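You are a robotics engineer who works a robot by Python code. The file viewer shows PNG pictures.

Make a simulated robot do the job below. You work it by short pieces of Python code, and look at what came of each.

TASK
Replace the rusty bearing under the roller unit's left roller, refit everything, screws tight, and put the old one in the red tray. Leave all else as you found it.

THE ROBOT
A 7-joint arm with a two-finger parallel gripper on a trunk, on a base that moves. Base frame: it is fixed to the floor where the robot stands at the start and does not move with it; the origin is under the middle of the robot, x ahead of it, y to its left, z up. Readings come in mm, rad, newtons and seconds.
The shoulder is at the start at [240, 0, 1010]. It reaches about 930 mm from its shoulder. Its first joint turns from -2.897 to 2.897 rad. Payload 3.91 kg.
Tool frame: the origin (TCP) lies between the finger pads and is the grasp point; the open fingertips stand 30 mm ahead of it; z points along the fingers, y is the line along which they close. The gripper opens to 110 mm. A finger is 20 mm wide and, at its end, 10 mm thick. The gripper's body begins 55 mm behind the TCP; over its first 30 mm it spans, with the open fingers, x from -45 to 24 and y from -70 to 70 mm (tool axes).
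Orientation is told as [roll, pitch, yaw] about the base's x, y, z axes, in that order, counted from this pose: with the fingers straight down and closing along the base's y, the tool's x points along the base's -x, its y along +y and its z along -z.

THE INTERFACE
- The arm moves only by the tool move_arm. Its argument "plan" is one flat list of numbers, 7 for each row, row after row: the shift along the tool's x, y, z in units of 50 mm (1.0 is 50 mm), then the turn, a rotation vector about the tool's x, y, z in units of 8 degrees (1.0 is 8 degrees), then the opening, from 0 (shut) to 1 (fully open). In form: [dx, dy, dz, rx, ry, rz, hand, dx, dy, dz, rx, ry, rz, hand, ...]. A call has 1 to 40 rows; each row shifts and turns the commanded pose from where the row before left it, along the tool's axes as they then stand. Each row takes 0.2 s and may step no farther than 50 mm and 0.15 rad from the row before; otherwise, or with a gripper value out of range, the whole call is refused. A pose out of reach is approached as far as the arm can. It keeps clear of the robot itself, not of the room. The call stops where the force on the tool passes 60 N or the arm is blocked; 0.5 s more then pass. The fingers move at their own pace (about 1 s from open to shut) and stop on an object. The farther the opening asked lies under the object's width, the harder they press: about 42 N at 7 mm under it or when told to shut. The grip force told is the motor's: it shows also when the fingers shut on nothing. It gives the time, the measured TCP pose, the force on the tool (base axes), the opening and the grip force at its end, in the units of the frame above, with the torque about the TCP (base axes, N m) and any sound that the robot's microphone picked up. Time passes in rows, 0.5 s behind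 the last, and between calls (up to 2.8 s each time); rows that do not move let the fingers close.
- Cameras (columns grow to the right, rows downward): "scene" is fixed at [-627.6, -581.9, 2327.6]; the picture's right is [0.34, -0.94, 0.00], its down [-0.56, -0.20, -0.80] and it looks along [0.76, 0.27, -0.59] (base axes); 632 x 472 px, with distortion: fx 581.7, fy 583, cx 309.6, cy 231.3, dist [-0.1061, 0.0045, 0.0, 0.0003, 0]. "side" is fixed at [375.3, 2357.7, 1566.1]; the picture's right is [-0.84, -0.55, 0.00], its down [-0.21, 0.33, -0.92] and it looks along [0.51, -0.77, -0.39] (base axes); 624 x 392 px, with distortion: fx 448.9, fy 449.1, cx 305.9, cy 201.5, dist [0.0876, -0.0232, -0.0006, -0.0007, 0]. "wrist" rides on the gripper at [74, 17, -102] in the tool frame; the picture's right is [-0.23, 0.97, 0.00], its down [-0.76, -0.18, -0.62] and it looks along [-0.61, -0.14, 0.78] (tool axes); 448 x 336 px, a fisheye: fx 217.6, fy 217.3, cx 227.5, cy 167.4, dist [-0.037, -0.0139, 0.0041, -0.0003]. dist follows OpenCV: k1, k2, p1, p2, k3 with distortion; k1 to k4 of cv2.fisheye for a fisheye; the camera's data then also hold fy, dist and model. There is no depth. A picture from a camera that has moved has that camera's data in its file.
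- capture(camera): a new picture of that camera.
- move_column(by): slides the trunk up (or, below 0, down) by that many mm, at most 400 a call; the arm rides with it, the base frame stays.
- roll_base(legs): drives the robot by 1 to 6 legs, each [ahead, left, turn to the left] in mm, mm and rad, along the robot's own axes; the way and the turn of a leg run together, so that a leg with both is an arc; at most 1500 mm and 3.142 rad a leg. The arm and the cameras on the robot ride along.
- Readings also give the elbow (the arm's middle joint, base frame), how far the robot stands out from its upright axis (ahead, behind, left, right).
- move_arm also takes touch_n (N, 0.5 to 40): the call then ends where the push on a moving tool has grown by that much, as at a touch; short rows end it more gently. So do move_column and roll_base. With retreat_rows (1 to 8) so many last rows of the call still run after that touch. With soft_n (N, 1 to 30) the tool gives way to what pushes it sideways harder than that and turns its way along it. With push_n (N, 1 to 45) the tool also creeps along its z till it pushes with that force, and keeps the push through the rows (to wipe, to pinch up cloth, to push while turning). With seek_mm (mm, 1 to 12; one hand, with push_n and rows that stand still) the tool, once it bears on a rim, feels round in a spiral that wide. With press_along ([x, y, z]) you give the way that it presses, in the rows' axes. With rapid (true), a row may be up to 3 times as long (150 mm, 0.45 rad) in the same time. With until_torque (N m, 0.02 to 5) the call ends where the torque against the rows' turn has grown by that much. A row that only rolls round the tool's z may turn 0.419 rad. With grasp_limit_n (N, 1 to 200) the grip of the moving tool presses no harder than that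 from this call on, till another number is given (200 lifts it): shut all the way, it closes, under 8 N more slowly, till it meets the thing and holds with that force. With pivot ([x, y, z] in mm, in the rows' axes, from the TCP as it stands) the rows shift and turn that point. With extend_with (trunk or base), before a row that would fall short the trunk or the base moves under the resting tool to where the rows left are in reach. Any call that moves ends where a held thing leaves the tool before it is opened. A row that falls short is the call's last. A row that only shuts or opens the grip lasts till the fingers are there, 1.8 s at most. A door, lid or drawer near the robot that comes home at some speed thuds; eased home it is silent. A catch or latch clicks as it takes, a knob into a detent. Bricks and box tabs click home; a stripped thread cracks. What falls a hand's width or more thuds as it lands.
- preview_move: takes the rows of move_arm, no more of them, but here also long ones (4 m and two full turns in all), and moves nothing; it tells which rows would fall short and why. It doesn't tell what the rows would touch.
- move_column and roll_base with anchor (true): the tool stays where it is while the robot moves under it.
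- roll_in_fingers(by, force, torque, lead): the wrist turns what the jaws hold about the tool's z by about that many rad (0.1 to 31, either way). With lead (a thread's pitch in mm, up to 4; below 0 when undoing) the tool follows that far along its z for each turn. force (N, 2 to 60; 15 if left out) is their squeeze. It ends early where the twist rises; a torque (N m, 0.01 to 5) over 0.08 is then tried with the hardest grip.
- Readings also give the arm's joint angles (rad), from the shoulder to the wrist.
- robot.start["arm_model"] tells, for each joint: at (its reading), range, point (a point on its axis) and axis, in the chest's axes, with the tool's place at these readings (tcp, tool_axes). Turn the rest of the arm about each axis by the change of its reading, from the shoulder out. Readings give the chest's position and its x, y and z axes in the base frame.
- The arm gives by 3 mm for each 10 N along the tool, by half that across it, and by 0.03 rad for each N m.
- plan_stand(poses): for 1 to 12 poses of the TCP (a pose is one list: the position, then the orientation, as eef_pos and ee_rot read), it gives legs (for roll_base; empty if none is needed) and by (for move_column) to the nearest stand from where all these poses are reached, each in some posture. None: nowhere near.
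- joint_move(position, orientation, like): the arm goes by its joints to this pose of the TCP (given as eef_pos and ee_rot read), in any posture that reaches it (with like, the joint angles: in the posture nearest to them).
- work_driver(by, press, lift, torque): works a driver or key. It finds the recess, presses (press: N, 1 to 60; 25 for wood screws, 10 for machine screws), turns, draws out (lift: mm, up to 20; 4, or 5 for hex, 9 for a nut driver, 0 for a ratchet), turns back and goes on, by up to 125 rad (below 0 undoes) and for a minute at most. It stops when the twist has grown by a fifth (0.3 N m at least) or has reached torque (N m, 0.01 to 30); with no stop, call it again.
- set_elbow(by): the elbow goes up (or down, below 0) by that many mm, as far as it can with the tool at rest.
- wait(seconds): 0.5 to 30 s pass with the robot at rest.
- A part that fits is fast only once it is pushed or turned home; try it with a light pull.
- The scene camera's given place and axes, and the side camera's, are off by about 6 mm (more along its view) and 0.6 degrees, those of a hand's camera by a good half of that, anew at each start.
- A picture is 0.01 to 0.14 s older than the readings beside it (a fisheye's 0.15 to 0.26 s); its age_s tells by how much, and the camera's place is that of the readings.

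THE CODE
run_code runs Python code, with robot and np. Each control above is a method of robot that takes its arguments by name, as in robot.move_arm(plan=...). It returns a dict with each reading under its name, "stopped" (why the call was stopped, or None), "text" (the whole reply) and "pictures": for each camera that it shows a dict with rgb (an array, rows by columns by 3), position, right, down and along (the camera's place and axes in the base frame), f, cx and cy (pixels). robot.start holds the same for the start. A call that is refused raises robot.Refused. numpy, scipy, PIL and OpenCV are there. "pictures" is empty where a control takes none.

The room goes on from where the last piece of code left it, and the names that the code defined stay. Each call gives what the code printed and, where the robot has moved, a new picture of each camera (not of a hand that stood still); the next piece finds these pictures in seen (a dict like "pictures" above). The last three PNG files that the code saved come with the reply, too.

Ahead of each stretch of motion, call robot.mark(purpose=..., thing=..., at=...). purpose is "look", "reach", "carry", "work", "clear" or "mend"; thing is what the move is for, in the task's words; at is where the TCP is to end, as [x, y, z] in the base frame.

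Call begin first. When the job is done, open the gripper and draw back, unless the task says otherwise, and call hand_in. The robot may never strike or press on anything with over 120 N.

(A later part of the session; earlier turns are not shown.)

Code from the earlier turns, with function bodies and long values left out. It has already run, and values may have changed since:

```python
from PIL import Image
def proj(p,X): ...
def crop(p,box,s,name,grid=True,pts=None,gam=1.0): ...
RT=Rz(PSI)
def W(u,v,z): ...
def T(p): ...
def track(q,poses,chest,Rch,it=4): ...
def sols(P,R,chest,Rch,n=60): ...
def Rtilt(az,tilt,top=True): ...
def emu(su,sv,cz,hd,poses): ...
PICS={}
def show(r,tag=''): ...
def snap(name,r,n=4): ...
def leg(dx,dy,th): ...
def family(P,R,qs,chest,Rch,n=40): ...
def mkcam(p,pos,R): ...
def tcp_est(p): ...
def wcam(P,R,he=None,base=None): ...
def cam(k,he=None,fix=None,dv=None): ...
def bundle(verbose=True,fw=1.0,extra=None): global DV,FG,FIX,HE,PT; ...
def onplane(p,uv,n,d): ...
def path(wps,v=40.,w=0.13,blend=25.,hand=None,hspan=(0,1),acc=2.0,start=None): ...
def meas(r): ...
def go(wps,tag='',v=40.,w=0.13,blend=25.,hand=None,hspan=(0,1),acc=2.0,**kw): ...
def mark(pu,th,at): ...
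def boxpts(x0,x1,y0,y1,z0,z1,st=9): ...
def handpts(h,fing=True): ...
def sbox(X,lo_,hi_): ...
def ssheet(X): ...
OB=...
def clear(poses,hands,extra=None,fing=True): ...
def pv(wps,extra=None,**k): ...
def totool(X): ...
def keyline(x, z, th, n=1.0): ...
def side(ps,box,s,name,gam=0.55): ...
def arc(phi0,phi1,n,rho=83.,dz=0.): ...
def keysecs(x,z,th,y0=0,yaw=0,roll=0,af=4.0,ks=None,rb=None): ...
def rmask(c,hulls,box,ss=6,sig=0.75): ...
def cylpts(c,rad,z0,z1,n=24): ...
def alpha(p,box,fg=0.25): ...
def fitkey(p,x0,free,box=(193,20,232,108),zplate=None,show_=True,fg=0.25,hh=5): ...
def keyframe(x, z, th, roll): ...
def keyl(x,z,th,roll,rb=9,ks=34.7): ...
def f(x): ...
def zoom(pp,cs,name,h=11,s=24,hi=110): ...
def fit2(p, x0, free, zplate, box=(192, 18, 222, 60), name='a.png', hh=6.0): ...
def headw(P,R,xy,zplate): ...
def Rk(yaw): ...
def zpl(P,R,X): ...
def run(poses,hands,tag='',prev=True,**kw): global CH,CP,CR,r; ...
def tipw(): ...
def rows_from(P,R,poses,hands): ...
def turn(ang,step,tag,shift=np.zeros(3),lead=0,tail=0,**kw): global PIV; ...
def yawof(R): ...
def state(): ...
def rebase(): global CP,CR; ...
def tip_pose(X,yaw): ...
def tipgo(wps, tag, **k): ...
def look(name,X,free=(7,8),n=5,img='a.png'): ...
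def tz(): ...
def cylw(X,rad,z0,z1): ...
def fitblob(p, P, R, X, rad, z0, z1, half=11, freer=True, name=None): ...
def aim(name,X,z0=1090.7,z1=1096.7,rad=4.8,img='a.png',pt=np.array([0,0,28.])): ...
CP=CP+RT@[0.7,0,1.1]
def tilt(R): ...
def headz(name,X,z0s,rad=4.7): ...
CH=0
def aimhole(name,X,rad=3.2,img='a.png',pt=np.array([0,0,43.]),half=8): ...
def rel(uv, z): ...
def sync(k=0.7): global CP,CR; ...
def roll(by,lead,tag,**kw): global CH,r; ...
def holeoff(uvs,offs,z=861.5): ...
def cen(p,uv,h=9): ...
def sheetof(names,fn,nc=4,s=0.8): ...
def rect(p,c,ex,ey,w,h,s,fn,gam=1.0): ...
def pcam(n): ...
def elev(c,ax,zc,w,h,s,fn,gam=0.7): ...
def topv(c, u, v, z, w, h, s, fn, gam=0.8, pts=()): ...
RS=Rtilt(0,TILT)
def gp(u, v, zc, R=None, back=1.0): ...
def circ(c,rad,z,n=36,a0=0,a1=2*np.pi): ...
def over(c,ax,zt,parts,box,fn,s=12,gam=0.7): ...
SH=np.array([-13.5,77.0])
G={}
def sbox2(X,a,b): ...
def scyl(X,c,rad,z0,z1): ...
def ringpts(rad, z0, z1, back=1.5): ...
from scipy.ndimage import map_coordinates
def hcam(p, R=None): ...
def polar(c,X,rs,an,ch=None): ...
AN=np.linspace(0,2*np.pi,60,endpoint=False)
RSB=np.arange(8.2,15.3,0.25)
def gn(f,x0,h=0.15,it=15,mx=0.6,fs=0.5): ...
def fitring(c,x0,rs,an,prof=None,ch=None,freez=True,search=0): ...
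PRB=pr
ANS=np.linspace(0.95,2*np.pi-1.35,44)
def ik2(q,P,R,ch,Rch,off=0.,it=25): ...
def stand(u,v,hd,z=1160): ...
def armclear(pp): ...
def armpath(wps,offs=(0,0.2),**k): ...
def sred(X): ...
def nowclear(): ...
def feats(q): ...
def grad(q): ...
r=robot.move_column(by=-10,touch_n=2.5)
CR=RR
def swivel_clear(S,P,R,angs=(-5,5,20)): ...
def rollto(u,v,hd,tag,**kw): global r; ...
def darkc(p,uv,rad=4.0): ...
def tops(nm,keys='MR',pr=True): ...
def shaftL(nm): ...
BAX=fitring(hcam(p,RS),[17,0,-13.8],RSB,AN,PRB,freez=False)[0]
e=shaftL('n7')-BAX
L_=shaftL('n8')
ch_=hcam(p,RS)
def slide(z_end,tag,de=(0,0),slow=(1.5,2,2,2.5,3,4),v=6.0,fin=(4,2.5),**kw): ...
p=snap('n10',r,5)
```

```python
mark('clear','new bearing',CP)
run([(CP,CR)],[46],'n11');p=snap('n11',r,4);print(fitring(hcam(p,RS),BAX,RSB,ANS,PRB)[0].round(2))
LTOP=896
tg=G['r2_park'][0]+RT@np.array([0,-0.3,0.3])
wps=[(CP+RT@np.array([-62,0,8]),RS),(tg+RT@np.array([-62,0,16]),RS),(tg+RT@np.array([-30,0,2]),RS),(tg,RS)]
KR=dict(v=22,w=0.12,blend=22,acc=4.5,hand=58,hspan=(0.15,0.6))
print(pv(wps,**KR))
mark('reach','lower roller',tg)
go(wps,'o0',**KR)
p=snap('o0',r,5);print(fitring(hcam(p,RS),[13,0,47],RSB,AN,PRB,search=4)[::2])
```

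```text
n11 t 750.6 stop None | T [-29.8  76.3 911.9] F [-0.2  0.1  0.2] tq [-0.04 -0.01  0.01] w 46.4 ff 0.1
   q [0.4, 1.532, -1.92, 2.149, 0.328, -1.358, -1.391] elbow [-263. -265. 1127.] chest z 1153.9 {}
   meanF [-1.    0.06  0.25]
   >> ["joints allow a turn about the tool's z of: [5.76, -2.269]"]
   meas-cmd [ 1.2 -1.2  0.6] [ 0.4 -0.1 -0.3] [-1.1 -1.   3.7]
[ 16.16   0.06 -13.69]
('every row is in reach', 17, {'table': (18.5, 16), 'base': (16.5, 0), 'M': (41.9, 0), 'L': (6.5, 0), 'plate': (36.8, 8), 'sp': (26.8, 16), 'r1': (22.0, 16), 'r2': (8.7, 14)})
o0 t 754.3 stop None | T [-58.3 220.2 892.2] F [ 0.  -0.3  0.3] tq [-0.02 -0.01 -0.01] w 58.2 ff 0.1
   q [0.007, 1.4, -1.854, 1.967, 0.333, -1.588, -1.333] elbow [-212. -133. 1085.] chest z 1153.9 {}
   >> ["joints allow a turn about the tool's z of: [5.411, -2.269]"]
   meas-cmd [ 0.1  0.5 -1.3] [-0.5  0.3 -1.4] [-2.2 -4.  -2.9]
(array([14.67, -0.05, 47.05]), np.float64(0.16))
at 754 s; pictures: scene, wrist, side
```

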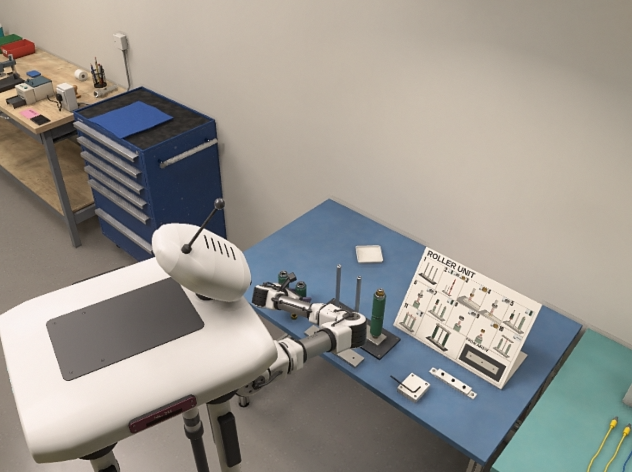

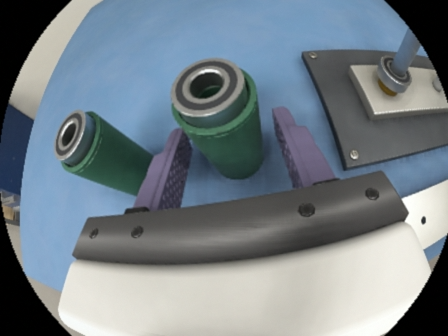

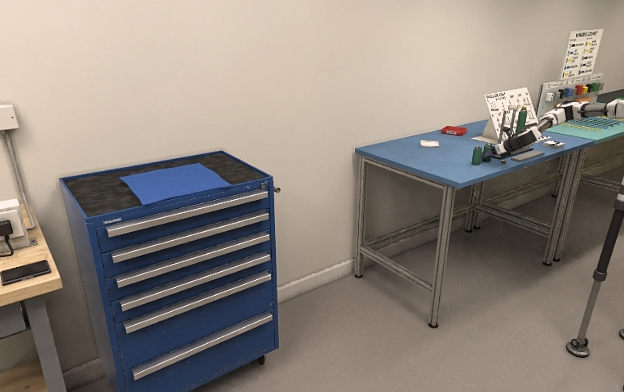

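```python
P1=CP+RT@np.array([0.8,-0.1,0])
run([(P1,CR)]*4,[50,43,36,0],'o1')
if r['finger_force']<30: run([(P1,CR)],[0],'o1b')
p=snap('o1',r,5);xr=fitring(hcam(p,RS),[13,0,47],RSB,AN,PRB,search=3)[0];print(xr.round(2))
# roller axis from its green outline
def rollerfit(p,x0,name=None):
    c=hcam(p,RS);a=p['rgb'].astype(float);g=(a[...,1]-(a[...,0]+a[...,2])/2)/(a.sum(2)/3+25)
    zb=x0[2]-89.5
    def edges(y):
        out=[]
        for t in np.linspace(np.pi*0.72,np.pi*1.22,14):
            n=np.array([np.cos(t),np.sin(t),0]);pts=RT@np.array([y[0],y[1],zb])+np.outer(np.linspace(16,23,29),RT@n)
            uv=proj(c,pts);v=map_coordinates(g,[uv[:,1],uv[:,0]],order=1);h=(v[:6].mean()+v[-6:].mean())/2
            k=np.where(v<h)[0];k=k[k>0]
            if len(k): k=k[0];out.append((n[0],n[1],16+0.25*(k-1+(v[k-1]-h)/max(1e-9,v[k-1]-v[k]))))
        return np.array(out)
    y=np.array(x0[:2],float)
    for i in range(3):
        E=edges(y);y+=np.linalg.lstsq(E[:,:2],E[:,2]-19.5,rcond=None)[0]
    return y,zb
for nm,x0 in(('v2',[12.95,-0.38,46.1]),('v4',[12.95,-0.38,46.1]),('v5',[12.95,-0.38,46.1]),('x2',[12.65,.14,47.4]),('x4',[12.65,.14,47.4]),('x5',[12.65,.14,47.4]),('o0',[14.67,0,47.05]),('o1',xr)): print(nm,rollerfit(PICS[nm],x0))
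```

```text
o1 t 756.2 stop None | T [-58.  219.3 893.7] F [-0.2  0.6 -0.2] tq [-0.02  0.    0.  ] w 38.9 ff 41.5
   q [0.007, 1.401, -1.852, 1.967, 0.335, -1.588, -1.335] elbow [-211. -133. 1085.] chest z 1153.9 {}
   meanF [ 0.16 -0.08 -0.28]
   >> ["joints allow a turn about the tool's z of: [5.411, -2.269]"]
   meas-cmd [-0.4 -0.3  0.2] [-1.1  0.7 -0.5] [-2.2 -4.  -2.9]
[13.07  0.27 47.14]
v2 (array([13.83, -0.18]), -43.4)
v4 (array([13.81, -0.17]), -43.4)
v5 (array([13.82, -0.13]), -43.4)
x2 (array([14.16, -0.24]), -42.1)
x4 (array([14.18, -0.29]), -42.1)
x5 (array([14.09, -0.22]), -42.1)
o0 (array([15.57, -0.18]), -42.45)
o1 (array([13.83, -0.09]), np.float64(-42.360445900918705))
at 756 s; pictures: scene, wrist, side
```

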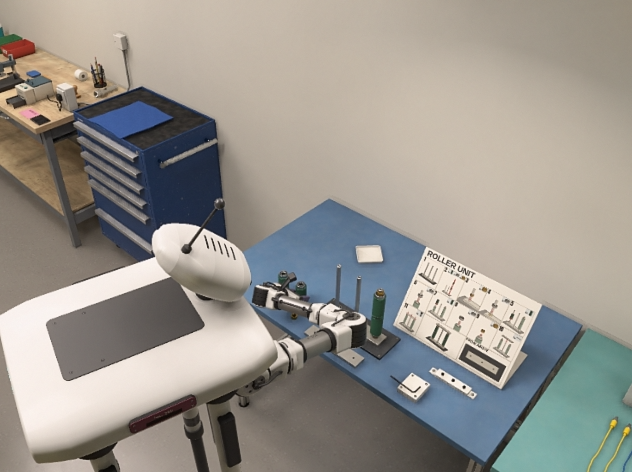

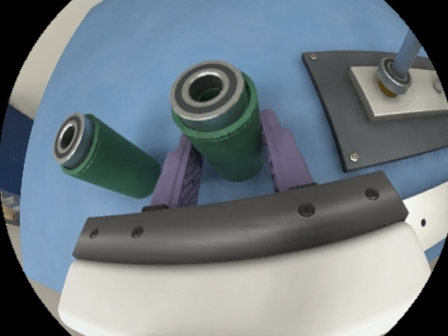

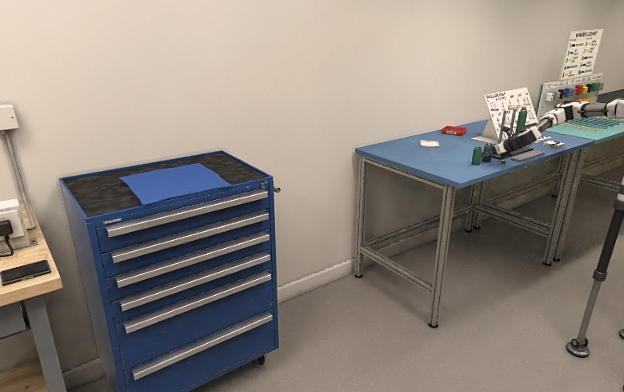

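```python
RAX=np.array([13.7,-0.1,-42.4]);OB.pop('r2')
tg=W(-27.3,77.0,1138)
wps=[(CP+RT@np.array([2,-5,170]),RS),(tg+RT@np.array([-6,55,22]),RS),(tg+RT@np.array([0,0,12]),RS),(tg,RS)]
KC=dict(v=21,w=0.09,blend=45,acc=6)
print(pv(wps,ringpts(19.6,-18,73,back=5.6),**KC))
mark('carry','lower roller with middle bearing',W(-27.3,77,935))
go(wps,'o2',**KC)
p=snap('o2',r,6);xr=fitring(hcam(p,RS),[13,0,47],RSB,AN,PRB,search=3)[0];print(xr.round(2),rollerfit(p,xr))
tops('o2');L_=shaftL('o2');print(L_.round(2),(L_-RAX).round(2))
crop(p,(320,110,430,170),9,'b.png',gam=0.7)
```

```text
('every row is in reach', 23, {'table': (2.2, 0), 'base': (57.8, 1), 'M': (58.2, 22), 'L': (14.5, 22), 'plate': (52.1, 0), 'sp': (28.5, 0), 'r1': (27.8, 0)})
o2 t 761.1 stop None | T [ -26.6   75.8 1139.7] F [-0.5  0.7 -0.8] tq [ 0.04  0.03 -0.02] w 38.9 ff 41.4
   q [0.431, 1.642, -1.333, 2.171, 0.792, -1.576, -1.756] elbow [-269. -273. 1190.] chest z 1157.2 {}
   >> ["joints allow a turn about the tool's z of: [6.283, -1.571]"]
   meas-cmd [ 0.7 -1.2  1.7] [-0.7 -1.   1. ] [-2.2 -4.  -2.9]
[13.22  0.27 46.97] (array([14.  , -0.04]), np.float64(-42.5256746243467))
o2 dz -52.6 {'M': ([336.3, 144.1], [12.9, -83.33]), 'R': ([404.7, 132.2], [12.67, -166.97])} MR 83.64
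[ 13.87   0.58 -55.27] [  0.17   0.68 -12.87]
at 761 s; pictures: scene, wrist, side, b.png
```

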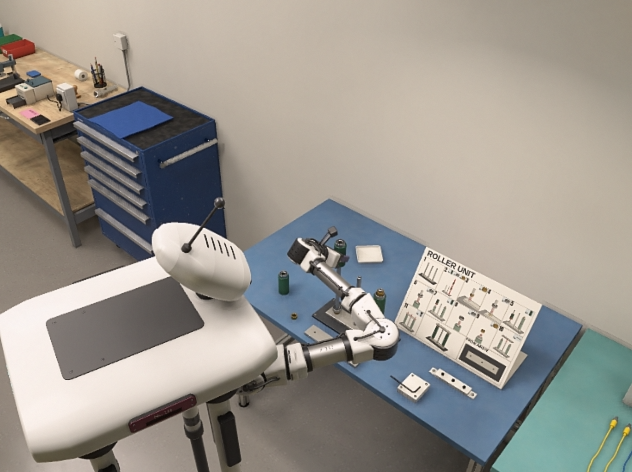

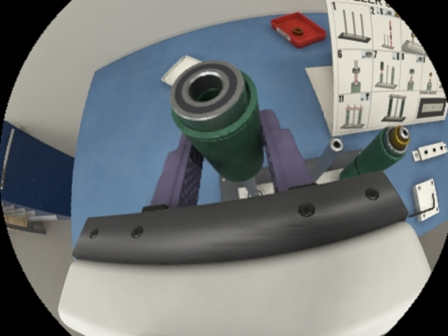

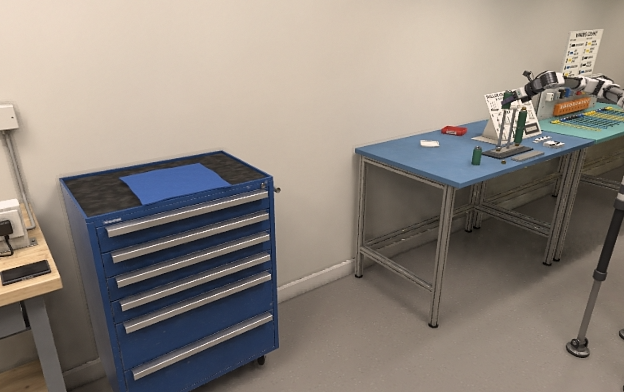

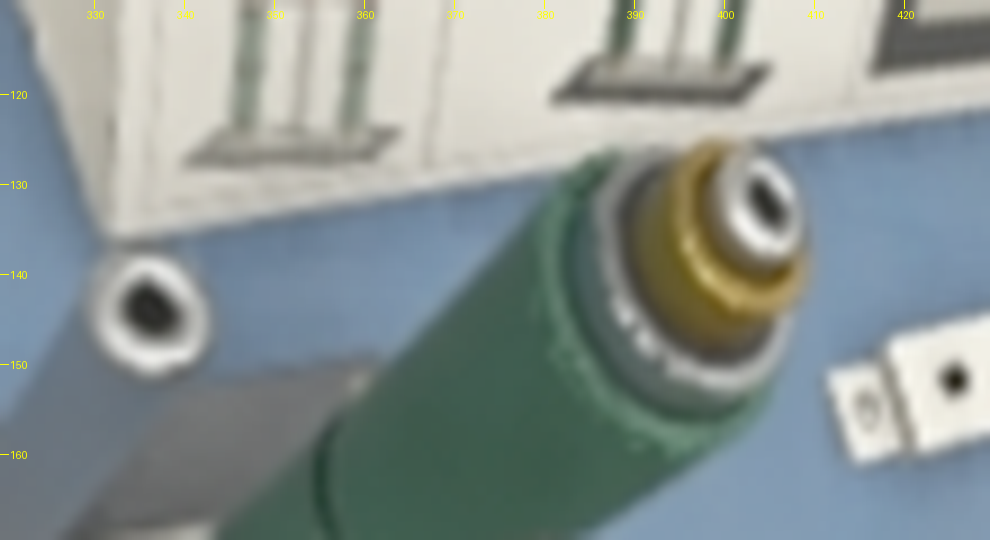

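```python
def descend(steps,e,tag,**kw):
    s=np.cumsum(steps);P0=CP.copy()
    return run([(P0+RT@np.array([e[0]*min(1,x/6),e[1]*min(1,x/6),-x]),CR) for x in s],[CH]*len(s),tag,**kw)
mark('work','lower roller with middle bearing',W(-27.3,77,935))
steps=[2,3,3,2.5,2,2,2,2.5,3,4]+[5]*11+[4,3,2.5,2,2,2,2.5,3,3,3,2];print(sum(steps),len(steps))
descend(steps,(-0.2,0.6),'o3',touch_n=8)
p=snap('o3',r,5);print(fitring(hcam(p,RS),xr,RSB,ANS,PRB,search=2)[::2],rollerfit(p,xr));crop(p,(150,30,305,210),6,'a.png',gam=0.7)
```

```text
110.0 32
o3 t 767.8 stop None | T [ -26.3   76.5 1026.8] F [ 0.4 -0.  -1.6] tq [-0.02  0.05  0.04] w 38.9 ff 41.1
   q [0.447, 1.506, -1.583, 2.208, 0.532, -1.503, -1.653] elbow [-270. -278. 1134.] chest z 1157.2 {}
   >> ["joints allow a turn about the tool's z of: [5.934, -1.92]"]
   meas-cmd [ 1.2 -1.1 -1.2] [-0.1 -1.1 -0.1] [-2.2 -4.  -2.9]
(array([13.34, -0.38, 46.57]), np.float64(0.32)) (array([14.02, -0.16]), np.float64(-42.5256746243467))
at 768 s; pictures: scene, wrist, side, a.png
```

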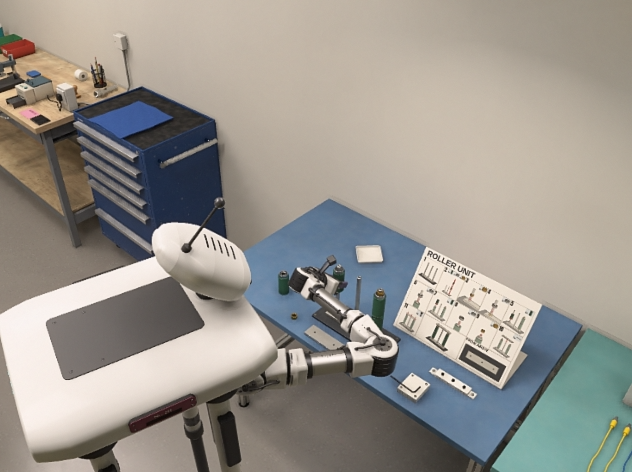

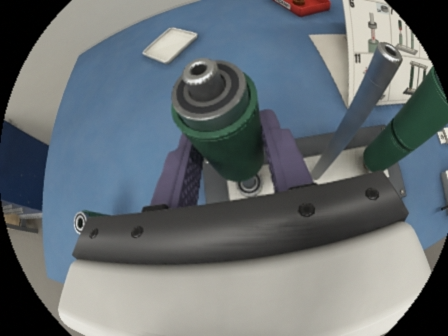

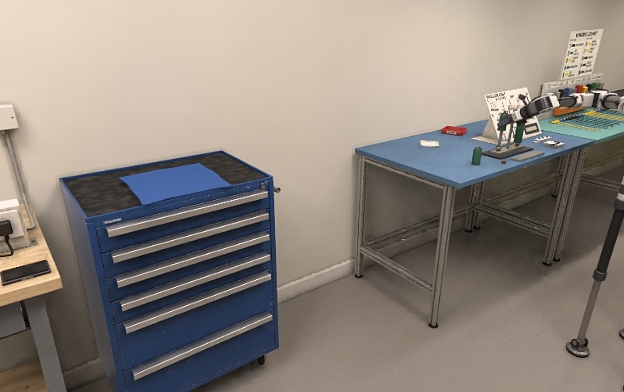

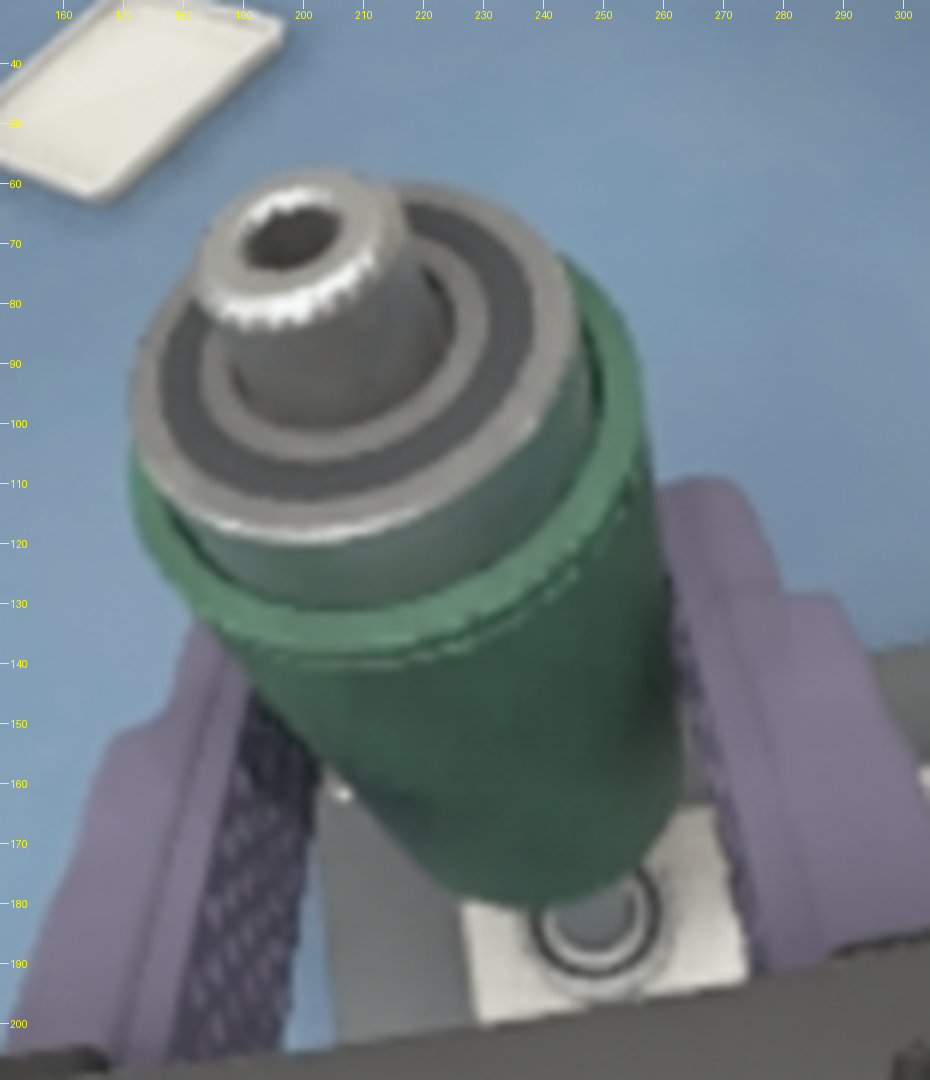

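```python
steps=[2.5,4]+[5.2]*14+[3.5,2.5]+[1.4]*9;print(CP[2]-sum(steps),CP[2]-sum(steps[:18]))
descend(steps,(0,0),'o4',touch_n=7)
p=snap('o4',r,5);x=fitring(hcam(p,RS),xr,RSB,ANS,PRB,search=2)[0];print(x.round(2),'bearing top',round(tcp_est(p)[2]+x[2],1),'before',round(G['r2_pick'][1][2]+46.86,1),round(tcp_est(PICS['x0'])[2]+47.06,1))
a=np.hstack([p['rgb'][:230,120:448],PICS['x1']['rgb'][:230,120:448]]);Image.fromarray(a).resize((a.shape[1]*2,460),Image.LANCZOS).save('a.png')
```

```text
930.1 942.7
o4 t 773.6 stop stopped in row 26: the force on the tool changed by as much as was asked; the commanded pose now lies on the row's line, as far along as the tool got | T [-27.1  77.2 936.7] F [0.1 0.2 0.6] tq [-0.02  0.    0.03] w 38.9 ff 41.0
   q [0.449, 1.393, -1.784, 2.164, 0.314, -1.433, -1.576] elbow [-275. -273. 1088.] chest z 1157.2 {}
   >> ["joints allow a turn about the tool's z of: [5.76, -2.269]", "stopped in row 26: the force on the tool changed by as much as was asked; the commanded pose now lies on the row's line, as far along as the tool got"]
   meas-cmd [ 0.4 -0.4 -0.2] [-1.1 -0.9  0.1] [-1.7 -7.  -3.1]
[14.12 -0.38 46.68] bearing top 983.3 before 983.5 984.3
at 774 s; pictures: scene, wrist, side, a.png
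```

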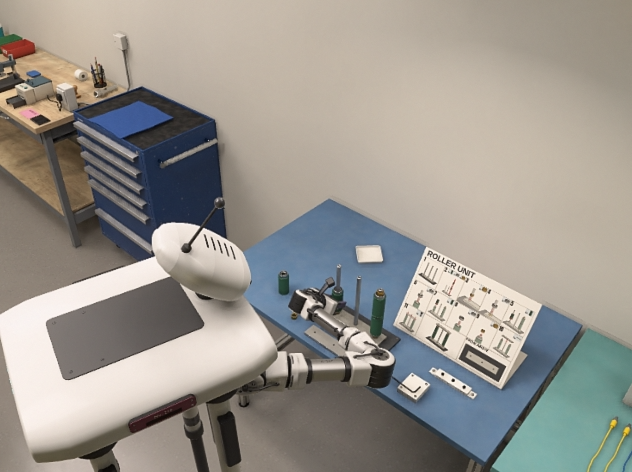

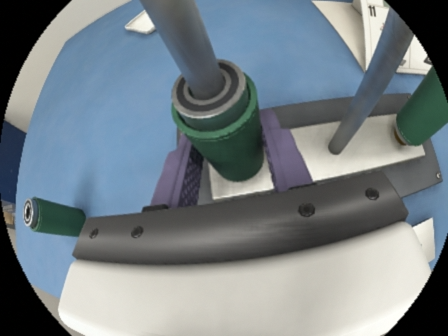

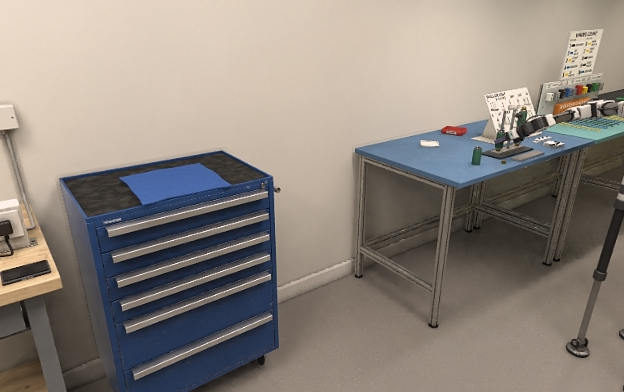

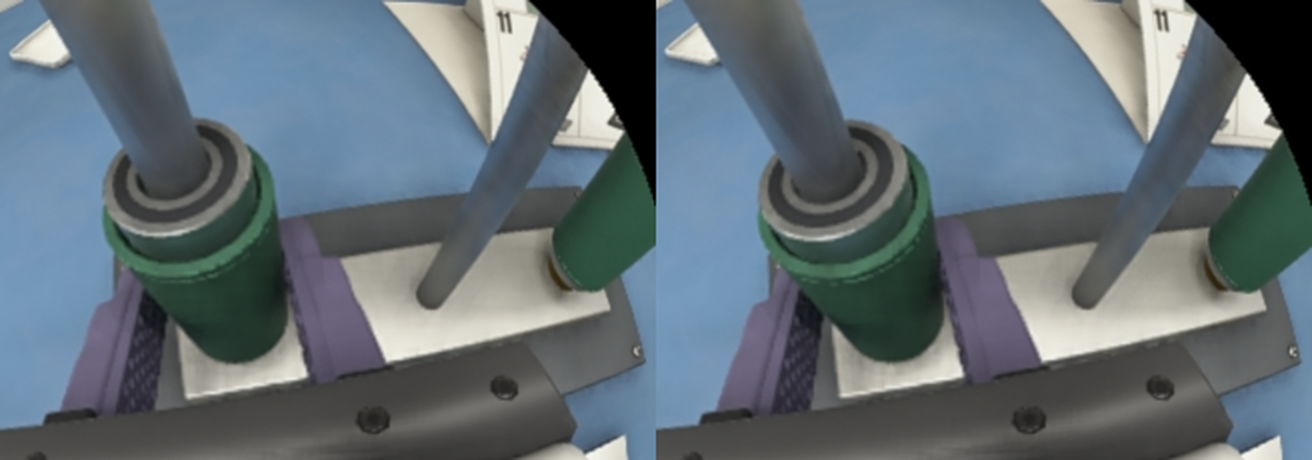

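```python
mark('clear','lower roller',CP)
run([(CP,CR)],[58],'o5');p=snap('o5',r,4);x=fitring(hcam(p,RS),xr,RSB,ANS,PRB,search=2)[0];print(x.round(2),round(tcp_est(p)[2]+x[2],1))
LTOP=984
tg=G['r1_park'][0]+RT@np.array([0.5,0,0.3])
wps=[(CP+RT@np.array([-66,0,0]),RS),(tg+RT@np.array([-64,0,14]),RS),(tg+RT@np.array([-30,0,2]),RS),(tg,RS)]
KR=dict(v=26,w=0.12,blend=23,acc=5)
print(pv(wps,**KR))
mark('reach','upper roller',tg)
go(wps,'q0',**KR)
p=snap('q0',r,5);print(fitring(hcam(p,RS),[13,0,46],RSB,AN,PRB,search=4)[::2])
```

```text
o5 t 774.1 stop None | T [-27.1  77.1 936.7] F [ 0.7 -0.9 -0.7] tq [0. 0. 0.] w 58.2 ff 0.2
   q [0.449, 1.393, -1.784, 2.164, 0.314, -1.433, -1.576] elbow [-275. -273. 1088.] chest z 1157.2 {}
   meanF [0.13 0.1  0.12]
   >> ["joints allow a turn about the tool's z of: [5.76, -2.269]"]
   meas-cmd [ 0.4 -0.5 -0.2] [-1.1 -0.9  0.1] [-1.7 -7.  -3.1]
[14.37 -0.42 46.54] 983.2
('every row is in reach', 19, {'table': (20.2, 18), 'base': (41.9, 2), 'M': (35.3, 0), 'L': (8.4, 0), 'plate': (49.3, 7), 'sp': (37.7, 10), 'r1': (9.0, 16)})
q0 t 778.4 stop None | T [-58.2 302.9 894.5] F [ 1.  -0.1 -0.9] tq [-0.    0.01  0.02] w 58.2 ff 0.0
   q [-0.201, 1.244, -1.688, 1.759, 0.257, -1.642, -1.461] elbow [-218.  -56. 1036.] chest z 1157.2 {}
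   >> ["joints allow a turn about the tool's z of: [5.411, -2.269]"]
   meas-cmd [ 0.2 -2.1 -0.7] [-0.8 -1.3 -1.6] [2.2 2.  1.7]
(array([13.37,  2.11, 47.14]), np.float64(0.16))
at 778 s; pictures: scene, wrist, side
```

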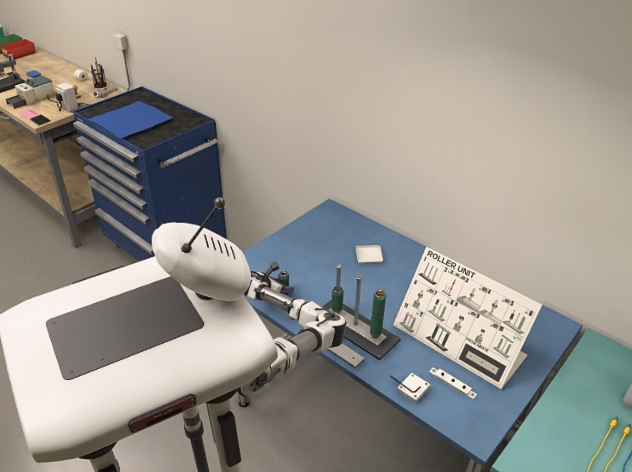

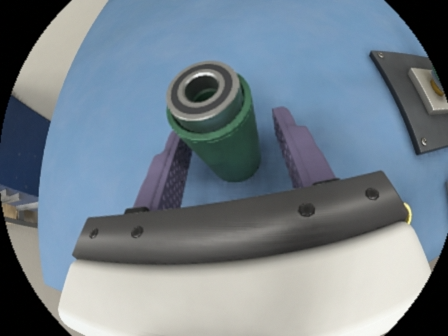

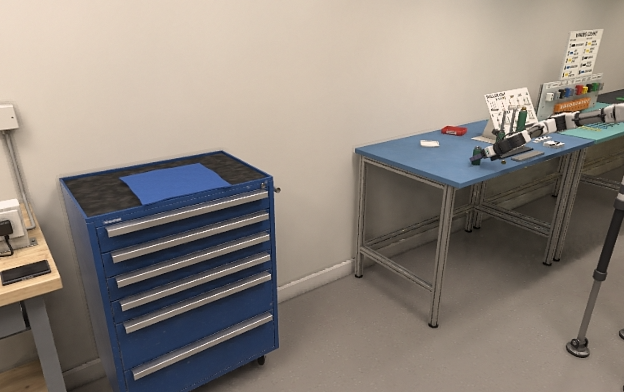

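```python
P1=CP+RT@np.array([0,2.0,0.3])
run([(CP*0.4+P1*0.6,CR)]+[(P1,CR)]*4,[56,50,43,36,0],'q1')
if r['finger_force']<30: run([(P1,CR)],[0],'q1b')
p=snap('q1',r,5);xr=fitring(hcam(p,RS),[13,0,47],RSB,AN,PRB,search=3)[0];y,zb=rollerfit(p,xr);print(xr.round(2),y,zb)
OB.pop('r1')
tg=W(-27.0,77.5,1138)
wps=[(CP+RT@np.array([2,-10,150]),RS),(tg+RT@np.array([-6,70,22]),RS),(tg+RT@np.array([0,0,12]),RS),(tg,RS)]
KC=dict(v=21,w=0.09,blend=55,acc=6)
print(pv(wps,ringpts(19.6,-18,73,back=5.6),**KC))
assert abs(xr[1])<1 and 37<r['width']<41
mark('carry','upper roller with top bearing',W(-27.3,77,1023))
go(wps,'q2',**KC)
p=snap('q2',r,6);xr=fitring(hcam(p,RS),[13,0,47],RSB,AN,PRB,search=3)[0];y,zb=rollerfit(p,xr);print(xr.round(2),y,zb);RAX=np.r_[y[0]-0.2,-0.1,zb]
tops('q2');L_=shaftL('q2');print(L_.round(2),(L_-RAX).round(2));nowclear()
```

```text
q1 t 780.3 stop None | T [-58.4 307.8 896.2] F [ 0.  -0.6  0. ] tq [-0.02  0.   -0.02] w 39.0 ff 40.7
   q [-0.211, 1.246, -1.684, 1.752, 0.258, -1.644, -1.463] elbow [-216.  -54. 1037.] chest z 1157.2 {}
   meanF [0.   0.21 0.03]
   >> ["joints allow a turn about the tool's z of: [5.411, -2.269]"]
   meas-cmd [-0.1  0.8  0.7] [-1.   0.2 -0.3] [ 1.1 -1.   2.1]
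[12.67 -0.88 45.82] [13.06 -0.2 ] -43.67579414170953
('every row is in reach', 26, {'table': (4.2, 0), 'M': (58.7, 25), 'L': (14.0, 25), 'sp': (52.4, 0)})
q2 t 785.7 stop None | T [ -27.6   76.8 1139. ] F [-1.  -0.3 -1.9] tq [ 0.02 -0.   -0.05] w 39.0 ff 41.6
   q [0.374, 1.452, -1.22, 2.171, 0.682, -1.709, -1.906] elbow [-258. -256. 1125.] chest z 1155.8 {}
   >> ["joints allow a turn about the tool's z of: [6.283, -1.571]"]
   meas-cmd [-0.6 -0.7  1. ] [-0.8 -1.4  1.6] [2.2 1.  2.7]
[12.8  -0.89 45.67] [13.16 -0.34] -43.834838654232115
q2 dz -52.8 {'M': ([336.8, 144.3], [12.71, -83.8]), 'R': ([405.1, 132.7], [12.13, -167.41])} MR 83.61
[ 13.87   0.08 -55.5 ] [  0.92   0.18 -11.67]
Traceback (most recent call last):
  File "code174", line 15, in <module>
    tops('q2');L_=shaftL('q2');print(L_.round(2),(L_-RAX).round(2));nowclear()
                                                                    ~~~~~~~~^^
  File "code149", line 10, in nowclear
    n=np.linalg.svd(J)[2][-1];n*=np.sign(n[2]);print('arm clear',armclear(pp),'off',round(n@(q-Q0),2));return n@(q-Q0)
                                                                 ~~~~~~~~^^^^
  File "code141", line 16, in armclear
    out[k]=min(float(OB[k](np.linspace(a,b,25)).min())-rad for a,b,rad in segs)
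           ~~~^^^^^^^^^^^^^^^^^^^^^^^^^^^^^^^^^^^^^^^^^^^^^^^^^^^^^^^^^^^^^^^^^
  File "code141", line 16, in <genexpr>
    out[k]=min(float(OB[k](np.linspace(a,b,25)).min())-rad for a,b,rad in segs)
                     ~~^^^
KeyError: 'r1'
at 786 s; pictures: scene, wrist, side
```

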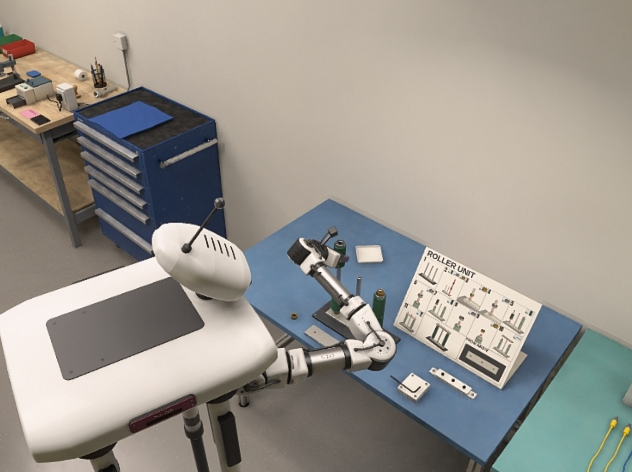

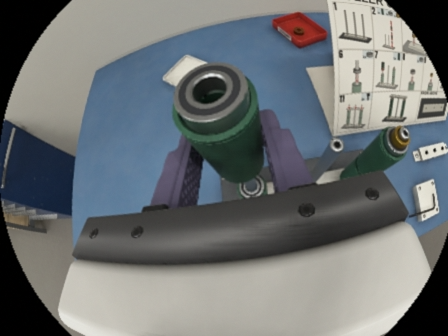

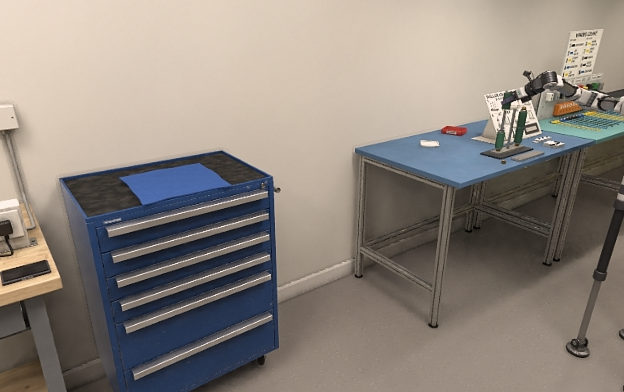

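```python
def armclear(pp):
    pp=np.array([T(x) for x in pp]);out={}
    segs=[(pp[1],pp[3],48),(pp[3],pp[3],68),(pp[3],pp[5],42),(pp[5],pp[5],58)]
    for k in OB:
        if k not in('red','wall'): out[k]=min(float(OB[k](np.linspace(a,b,25)).min())-rad for a,b,rad in segs)
    k=min(out,key=out.get);return k,round(out[k])
mark('work','upper roller with top bearing',W(-27.3,77,1023))
steps=[2,3,3,2.5,2,2,2,2.5,3,4]+[5]*11+[4,3,2.5,2,2,2,2.5,3,3,2.5,2]+[1.4]*8;print(CP[2]-sum(steps),CP[2]-sum(steps[:32]),len(steps))
descend(steps,(0.7,0.4),'q3',touch_n=7);nowclear()
p=snap('q3',r,5);x=fitring(hcam(p,RS),xr,RSB,ANS,PRB,search=2)[0];print(x.round(2),'bearing top',round(tcp_est(p)[2]+x[2],1),'before',round(G['r1_pick'][1][2]+45.59,1),round(tcp_est(PICS['v0'])[2]+45.57,1))
a=np.hstack([p['rgb'][:230,120:448],PICS['v1']['rgb'][:230,120:448]]);Image.fromarray(a).resize((a.shape[1]*2,460),Image.LANCZOS).save('a.png')
```

```text
1017.3 1028.5 40
q3 t 794.0 stop stopped in row 39: the force on the tool changed by as much as was asked; the commanded pose now lies on the row's line, as far along as the tool got | T [ -25.6   75.7 1024.7] F [-0.2  1.1  0.8] tq [0.01 0.01 0.  ] w 39.0 ff 41.6
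   q [0.443, 1.304, -1.485, 2.206, 0.435, -1.583, -1.831] elbow [-279. -269. 1064.] chest z 1155.8 {}
   >> ["joints allow a turn about the tool's z of: [5.934, -1.92]", "stopped in row 39: the force on the tool changed by as much as was asked; the commanded pose now lies on the row's line, as far along as the tool got"]
   meas-cmd [ 0.7 -2.2  0.2] [-0.3 -1.  -0.2] [ 2.2 -1.   1.7]
arm clear ('L', 125) off 0.64
[12.53  0.22 45.31] bearing top 1069.8 before 1069.3 1069.4
at 794 s; pictures: scene, wrist, side, a.png
```

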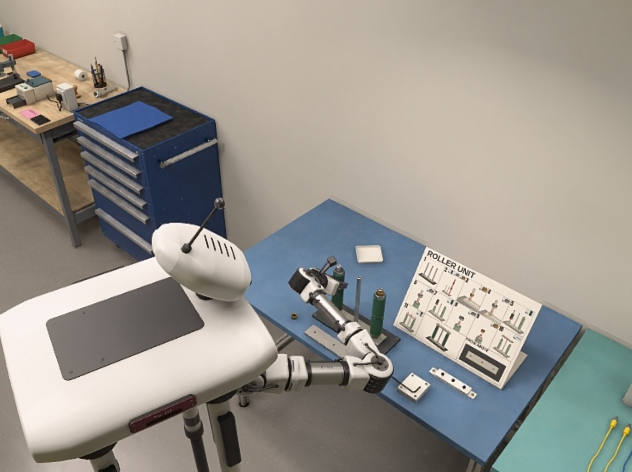

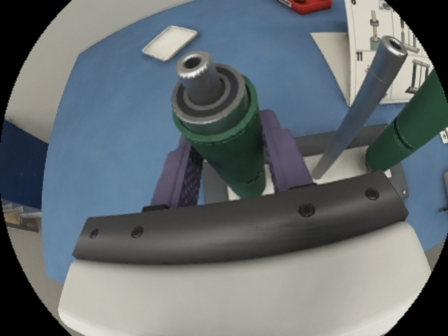

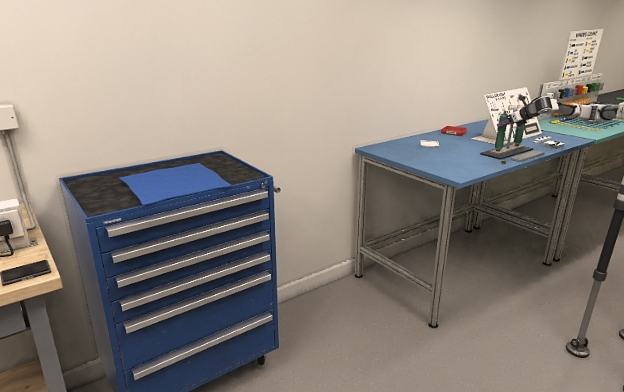

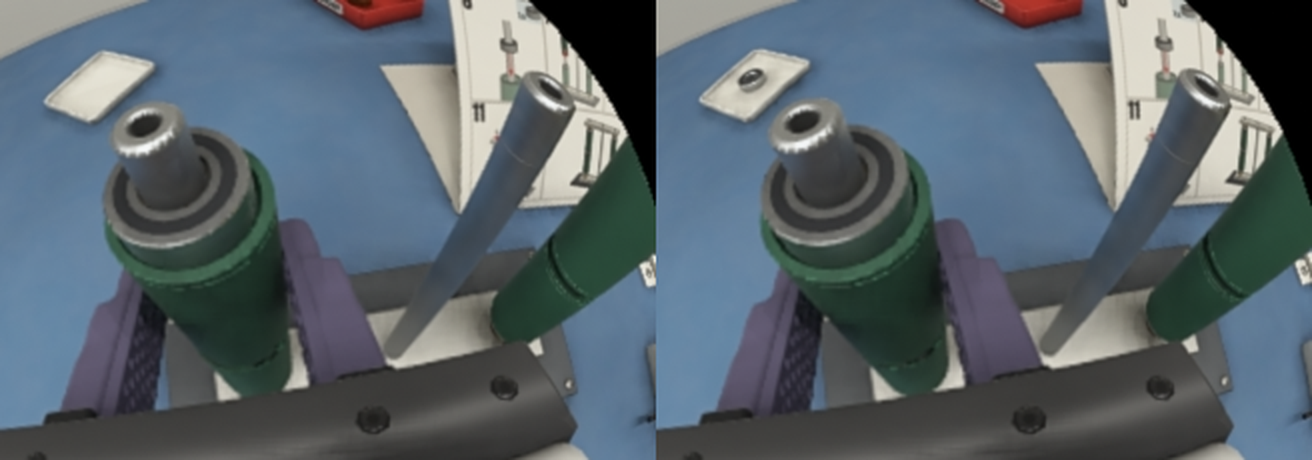

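```python
mark('clear','upper roller',CP)
run([(CP,CR)],[56],'q4');p=snap('q4',r,4);x=fitring(hcam(p,RS),xr,RSB,ANS,PRB,search=2)[0];print(x.round(2),round(tcp_est(p)[2]+x[2],1))
LTOP=1070
tg=G['sp_park'][0]+RT@np.array([1.0,0.7,7])
wps=[(CP+RT@np.array([-45,0,0]),RS),(CP+RT@np.array([-85,20,-10]),RS),(tg+RT@np.array([-3,-4,40]),RS),(tg,RS)]
KR=dict(v=24,w=0.12,blend=25,acc=5,hand=34,hspan=(0.35,0.8))
print(pv(wps,**KR))
mark('reach','top spacer',tg-[0,0,7])
go(wps,'e0',**KR);nowclear()
p=snap('e0',r,5)
RSS=np.arange(6.0,11.6,0.2);YEL=[0.5,0.5,-1.0]
xs,PRS,e_=fitring(hcam(PICS['u5'],RS),[17.6,0,-15.8],RSS,AN,ch=YEL);print(xs.round(2),e_)
for nm in('u3','u5','u6'): print(nm,fitring(hcam(PICS[nm],RS),xs,RSS,AN,PRS,ch=YEL)[::2])
print(fitring(hcam(p,RS),xs-[0,0,7],RSS,AN,PRS,ch=YEL,search=3)[::2],fitring(hcam(p,RS),xs-[0,0,7],RSS,AN,PRS,ch=YEL,search=3,freez=False)[::2],T(tcp_est(p)),T(G['sp_park'][1]))
```

```text
q4 t 794.7 stop None | T [ -27.6   77.  1024.2] F [-1.   0.3 -0.3] tq [-0.01 -0.01 -0.01] w 56.1 ff 0.0
   q [0.442, 1.304, -1.485, 2.208, 0.435, -1.587, -1.829] elbow [-280. -269. 1067.] chest z 1155.8 {}
   meanF [ 0.18 -0.07  0.22]
   >> ["joints allow a turn about the tool's z of: [5.934, -1.92]"]
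   meas-cmd [-1.3 -0.9 -0.3] [-1.1 -0.8 -0.2] [ 2.2 -1.   1.7]
[12.91 -0.12 45.37] 1069.5
('every row is in reach', 16, {'table': (9.3, 15), 'base': (40.5, 15), 'M': (36.3, 0), 'L': (7.1, 0), 'plate': (50.3, 15), 'sp': (6.5, 15)})
e0 t 798.5 stop None | T [-138.3  183.6  882. ] F [-0.4  0.6 -0.5] tq [-0.04  0.01 -0.02] w 34.0 ff 0.1
   q [0.168, 1.138, -1.855, 2.215, 0.079, -1.792, -1.482] elbow [-255. -170.  996.] chest z 1155.8 {}
   >> ["joints allow a turn about the tool's z of: [5.411, -2.443]"]
   meas-cmd [-1.4 -2.1 -2.3] [-0.6 -2.2 -1.6] [-0.  -4.  -1.6]
arm clear ('table', 96) off 0.58
[ 17.9    0.09 -15.8 ] 0.2
u3 (array([ 18.93,   0.32, -18.3 ]), np.float64(0.27))
u5 (array([ 17.97,   0.11, -15.94]), np.float64(0.2))
u6 (array([ 17.78,  -0.49, -15.03]), np.float64(0.16))
(array([ 19.02,   1.33, -20.21]), np.float64(0.15)) (array([ 20.3 ,   1.66, -22.8 ]), np.float64(0.23)) [-138.29  183.88  883.2 ] [-136.28  184.77  877.86]
at 799 s; pictures: scene, wrist, side
```

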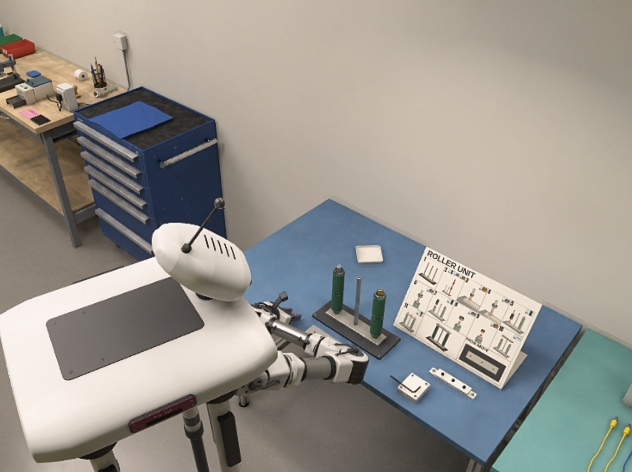

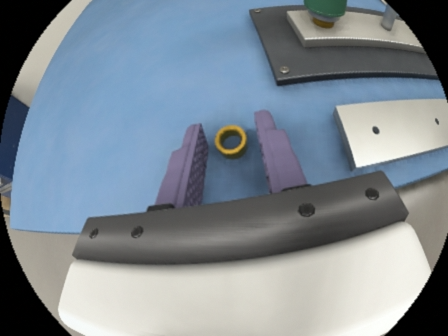

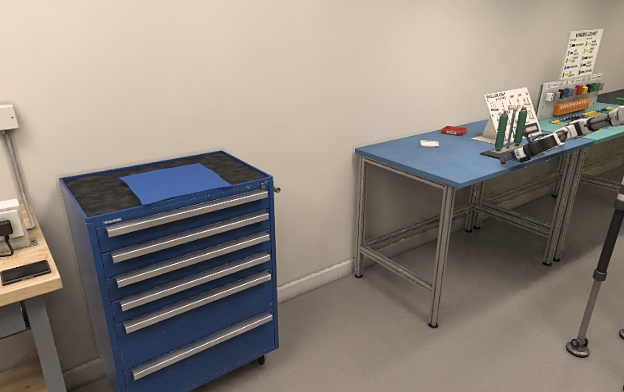

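```python
P1=CP+RT@np.array([0.9,1.0,-4.0])
go([(P1,CR)],'e1',v=1.6,acc=1,hand=28,touch_n=3)
p=snap('e1',r,4);x=fitring(hcam(p,RS),xs,RSS,AN,PRS,ch=YEL,search=3)[0];print(x.round(2))
if r['stopped'] is None and abs(x[0]-17.9)<1.6 and abs(x[2]+15.8)<1.8:
    run([(CP,CR)]*2,[22,0],'e2')
    if r['finger_force']<30: run([(CP,CR)],[0],'e2b')
    p=snap('e2',r,5);print(fitring(hcam(p,RS),xs,RSS,AN,PRS,ch=YEL,search=3)[::2]);crop(p,(185,95,275,185),9,'a.png',gam=0.7)
```

```text
e1 t 800.2 stop None | T [-137.1  185.   879.1] F [-0.1  0.7  0.1] tq [-0.01 -0.    0.02] w 32.6 ff 0.1
   q [0.162, 1.134, -1.861, 2.204, 0.073, -1.785, -1.477] elbow [-257. -173.  993.] chest z 1155.8 {}
   >> ["joints allow a turn about the tool's z of: [5.411, -2.443]"]
   meas-cmd [-1.2 -1.7 -1.2] [-1.1 -0.7 -1.9] [-0.  -4.  -1.6]
[ 18.23  -0.45 -16.56]
e2 t 801.2 stop None | T [-137.1  185.   879.1] F [-0.1  0.9  0.4] tq [ 0.03  0.06 -0.01] w 20.8 ff 42.3
   q [0.162, 1.134, -1.861, 2.204, 0.073, -1.785, -1.478] elbow [-257. -173.  993.] chest z 1155.8 {}
   meanF [ 0.01  0.12 -0.31]
   >> ["joints allow a turn about the tool's z of: [5.411, -2.443]"]
   meas-cmd [-1.2 -1.7 -1.2] [-1.1 -0.7 -1.9] [-0.  -4.  -1.6]
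(array([ 18.97,   0.23, -17.97]), np.float64(0.2))
at 801 s; pictures: scene, wrist, side, a.png
```

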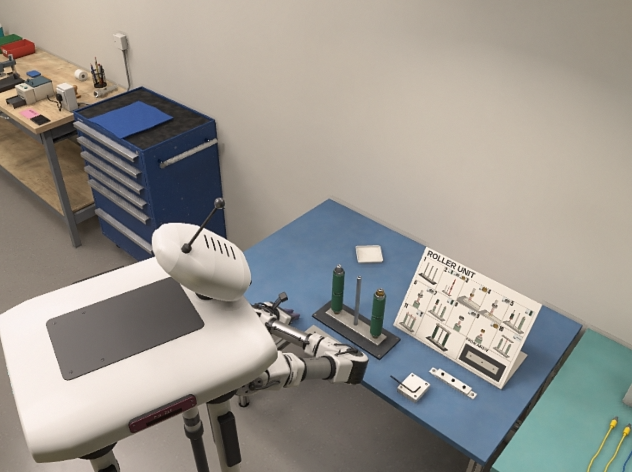

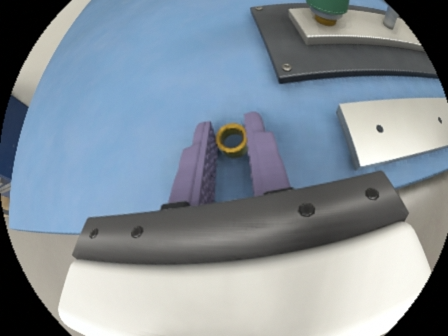

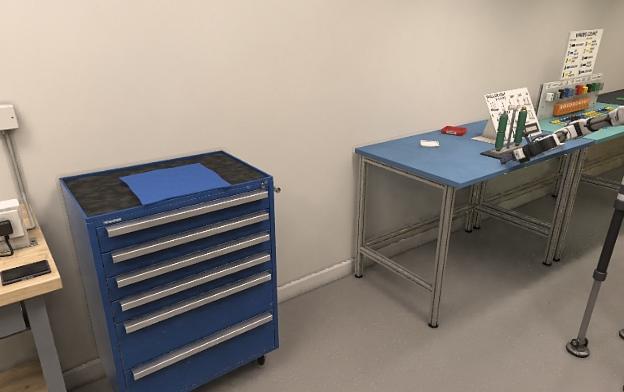

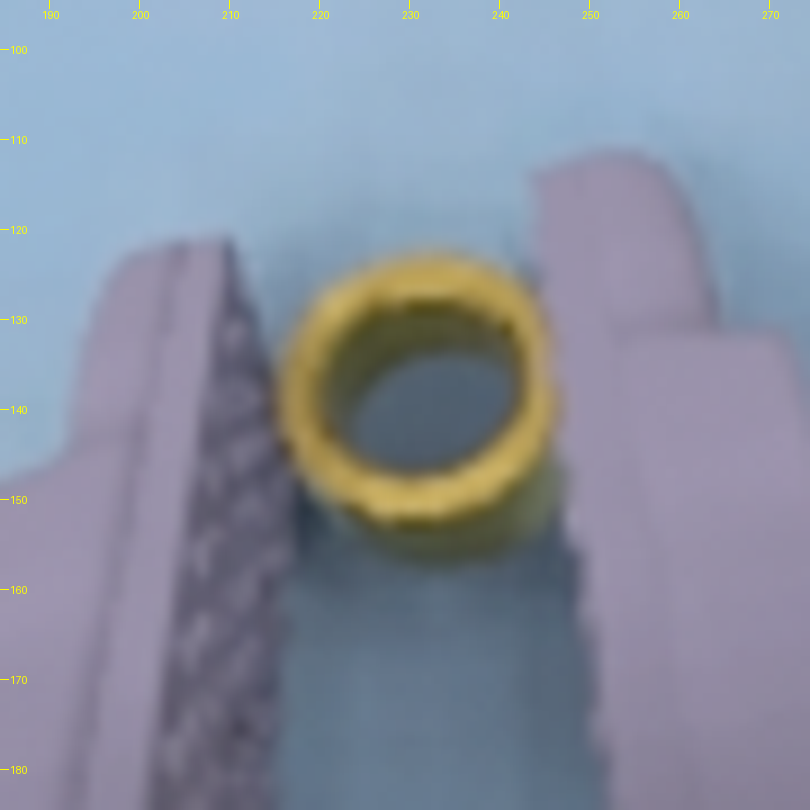

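```python
OB.pop('sp')
tg=W(-31.5,77.8,1120)
wps=[(CP+RT@np.array([8,-8,170]),RS),(tg+RT@np.array([-30,30,22]),RS),(tg+RT@np.array([0,0,10]),RS),(tg,RS)]
KC=dict(v=22,w=0.09,blend=40,acc=6)
print(pv(wps,ringpts(10,-2,9),**KC))
mark('carry','top spacer',W(-31.5,77.5,1096))
go(wps,'e3',**KC);nowclear()
p=snap('e3',r,6);SAX=fitring(hcam(p,RS),[18.4,0,-16.8],RSS,AN,PRS,ch=YEL,search=2,freez=False)[0];print(SAX.round(2))
tops('e3');L_=shaftL('e3');print(L_.round(2),(L_-SAX).round(2))
ch_=hcam(p,RS);crop(p,(200,110,265,175),14,'a.png',gam=0.7,pts=proj(ch_,np.r_[cylpts(RT@L_,3,L_[2],L_[2]),cylpts(RT@L_,6,L_[2],L_[2])]))
```

```text
('every row is in reach', 22, {'table': (5.1, 0), 'base': (49.3, 0), 'M': (68.4, 21), 'L': (6.2, 21), 'plate': (52.6, 0)})
e3 t 806.0 stop None | T [ -33.4   76.2 1118.8] F [-0.3  0.2 -0.5] tq [-0.03  0.02  0.01] w 20.8 ff 41.4
   q [0.426, 1.555, -1.34, 2.201, 0.714, -1.614, -1.777] elbow [-263. -274. 1157.] chest z 1155.7 {}
   >> ["joints allow a turn about the tool's z of: [6.283, -1.571]"]
   meas-cmd [-1.9 -1.6 -1.2] [-0.1 -1.5 -1.2] [-0.  -4.  -1.6]
arm clear ('L', 174) off 0.38
[ 18.27  -0.05 -16.8 ]
e3 dz -32.1 {'M': ([341.3, 128.3], [17.65, -83.4]), 'R': ([412.9, 118.4], [17.39, -167.73])} MR 84.33
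[ 18.3    0.97 -33.39] [  0.03   1.02 -16.59]
at 806 s; pictures: scene, wrist, side, a.png
```

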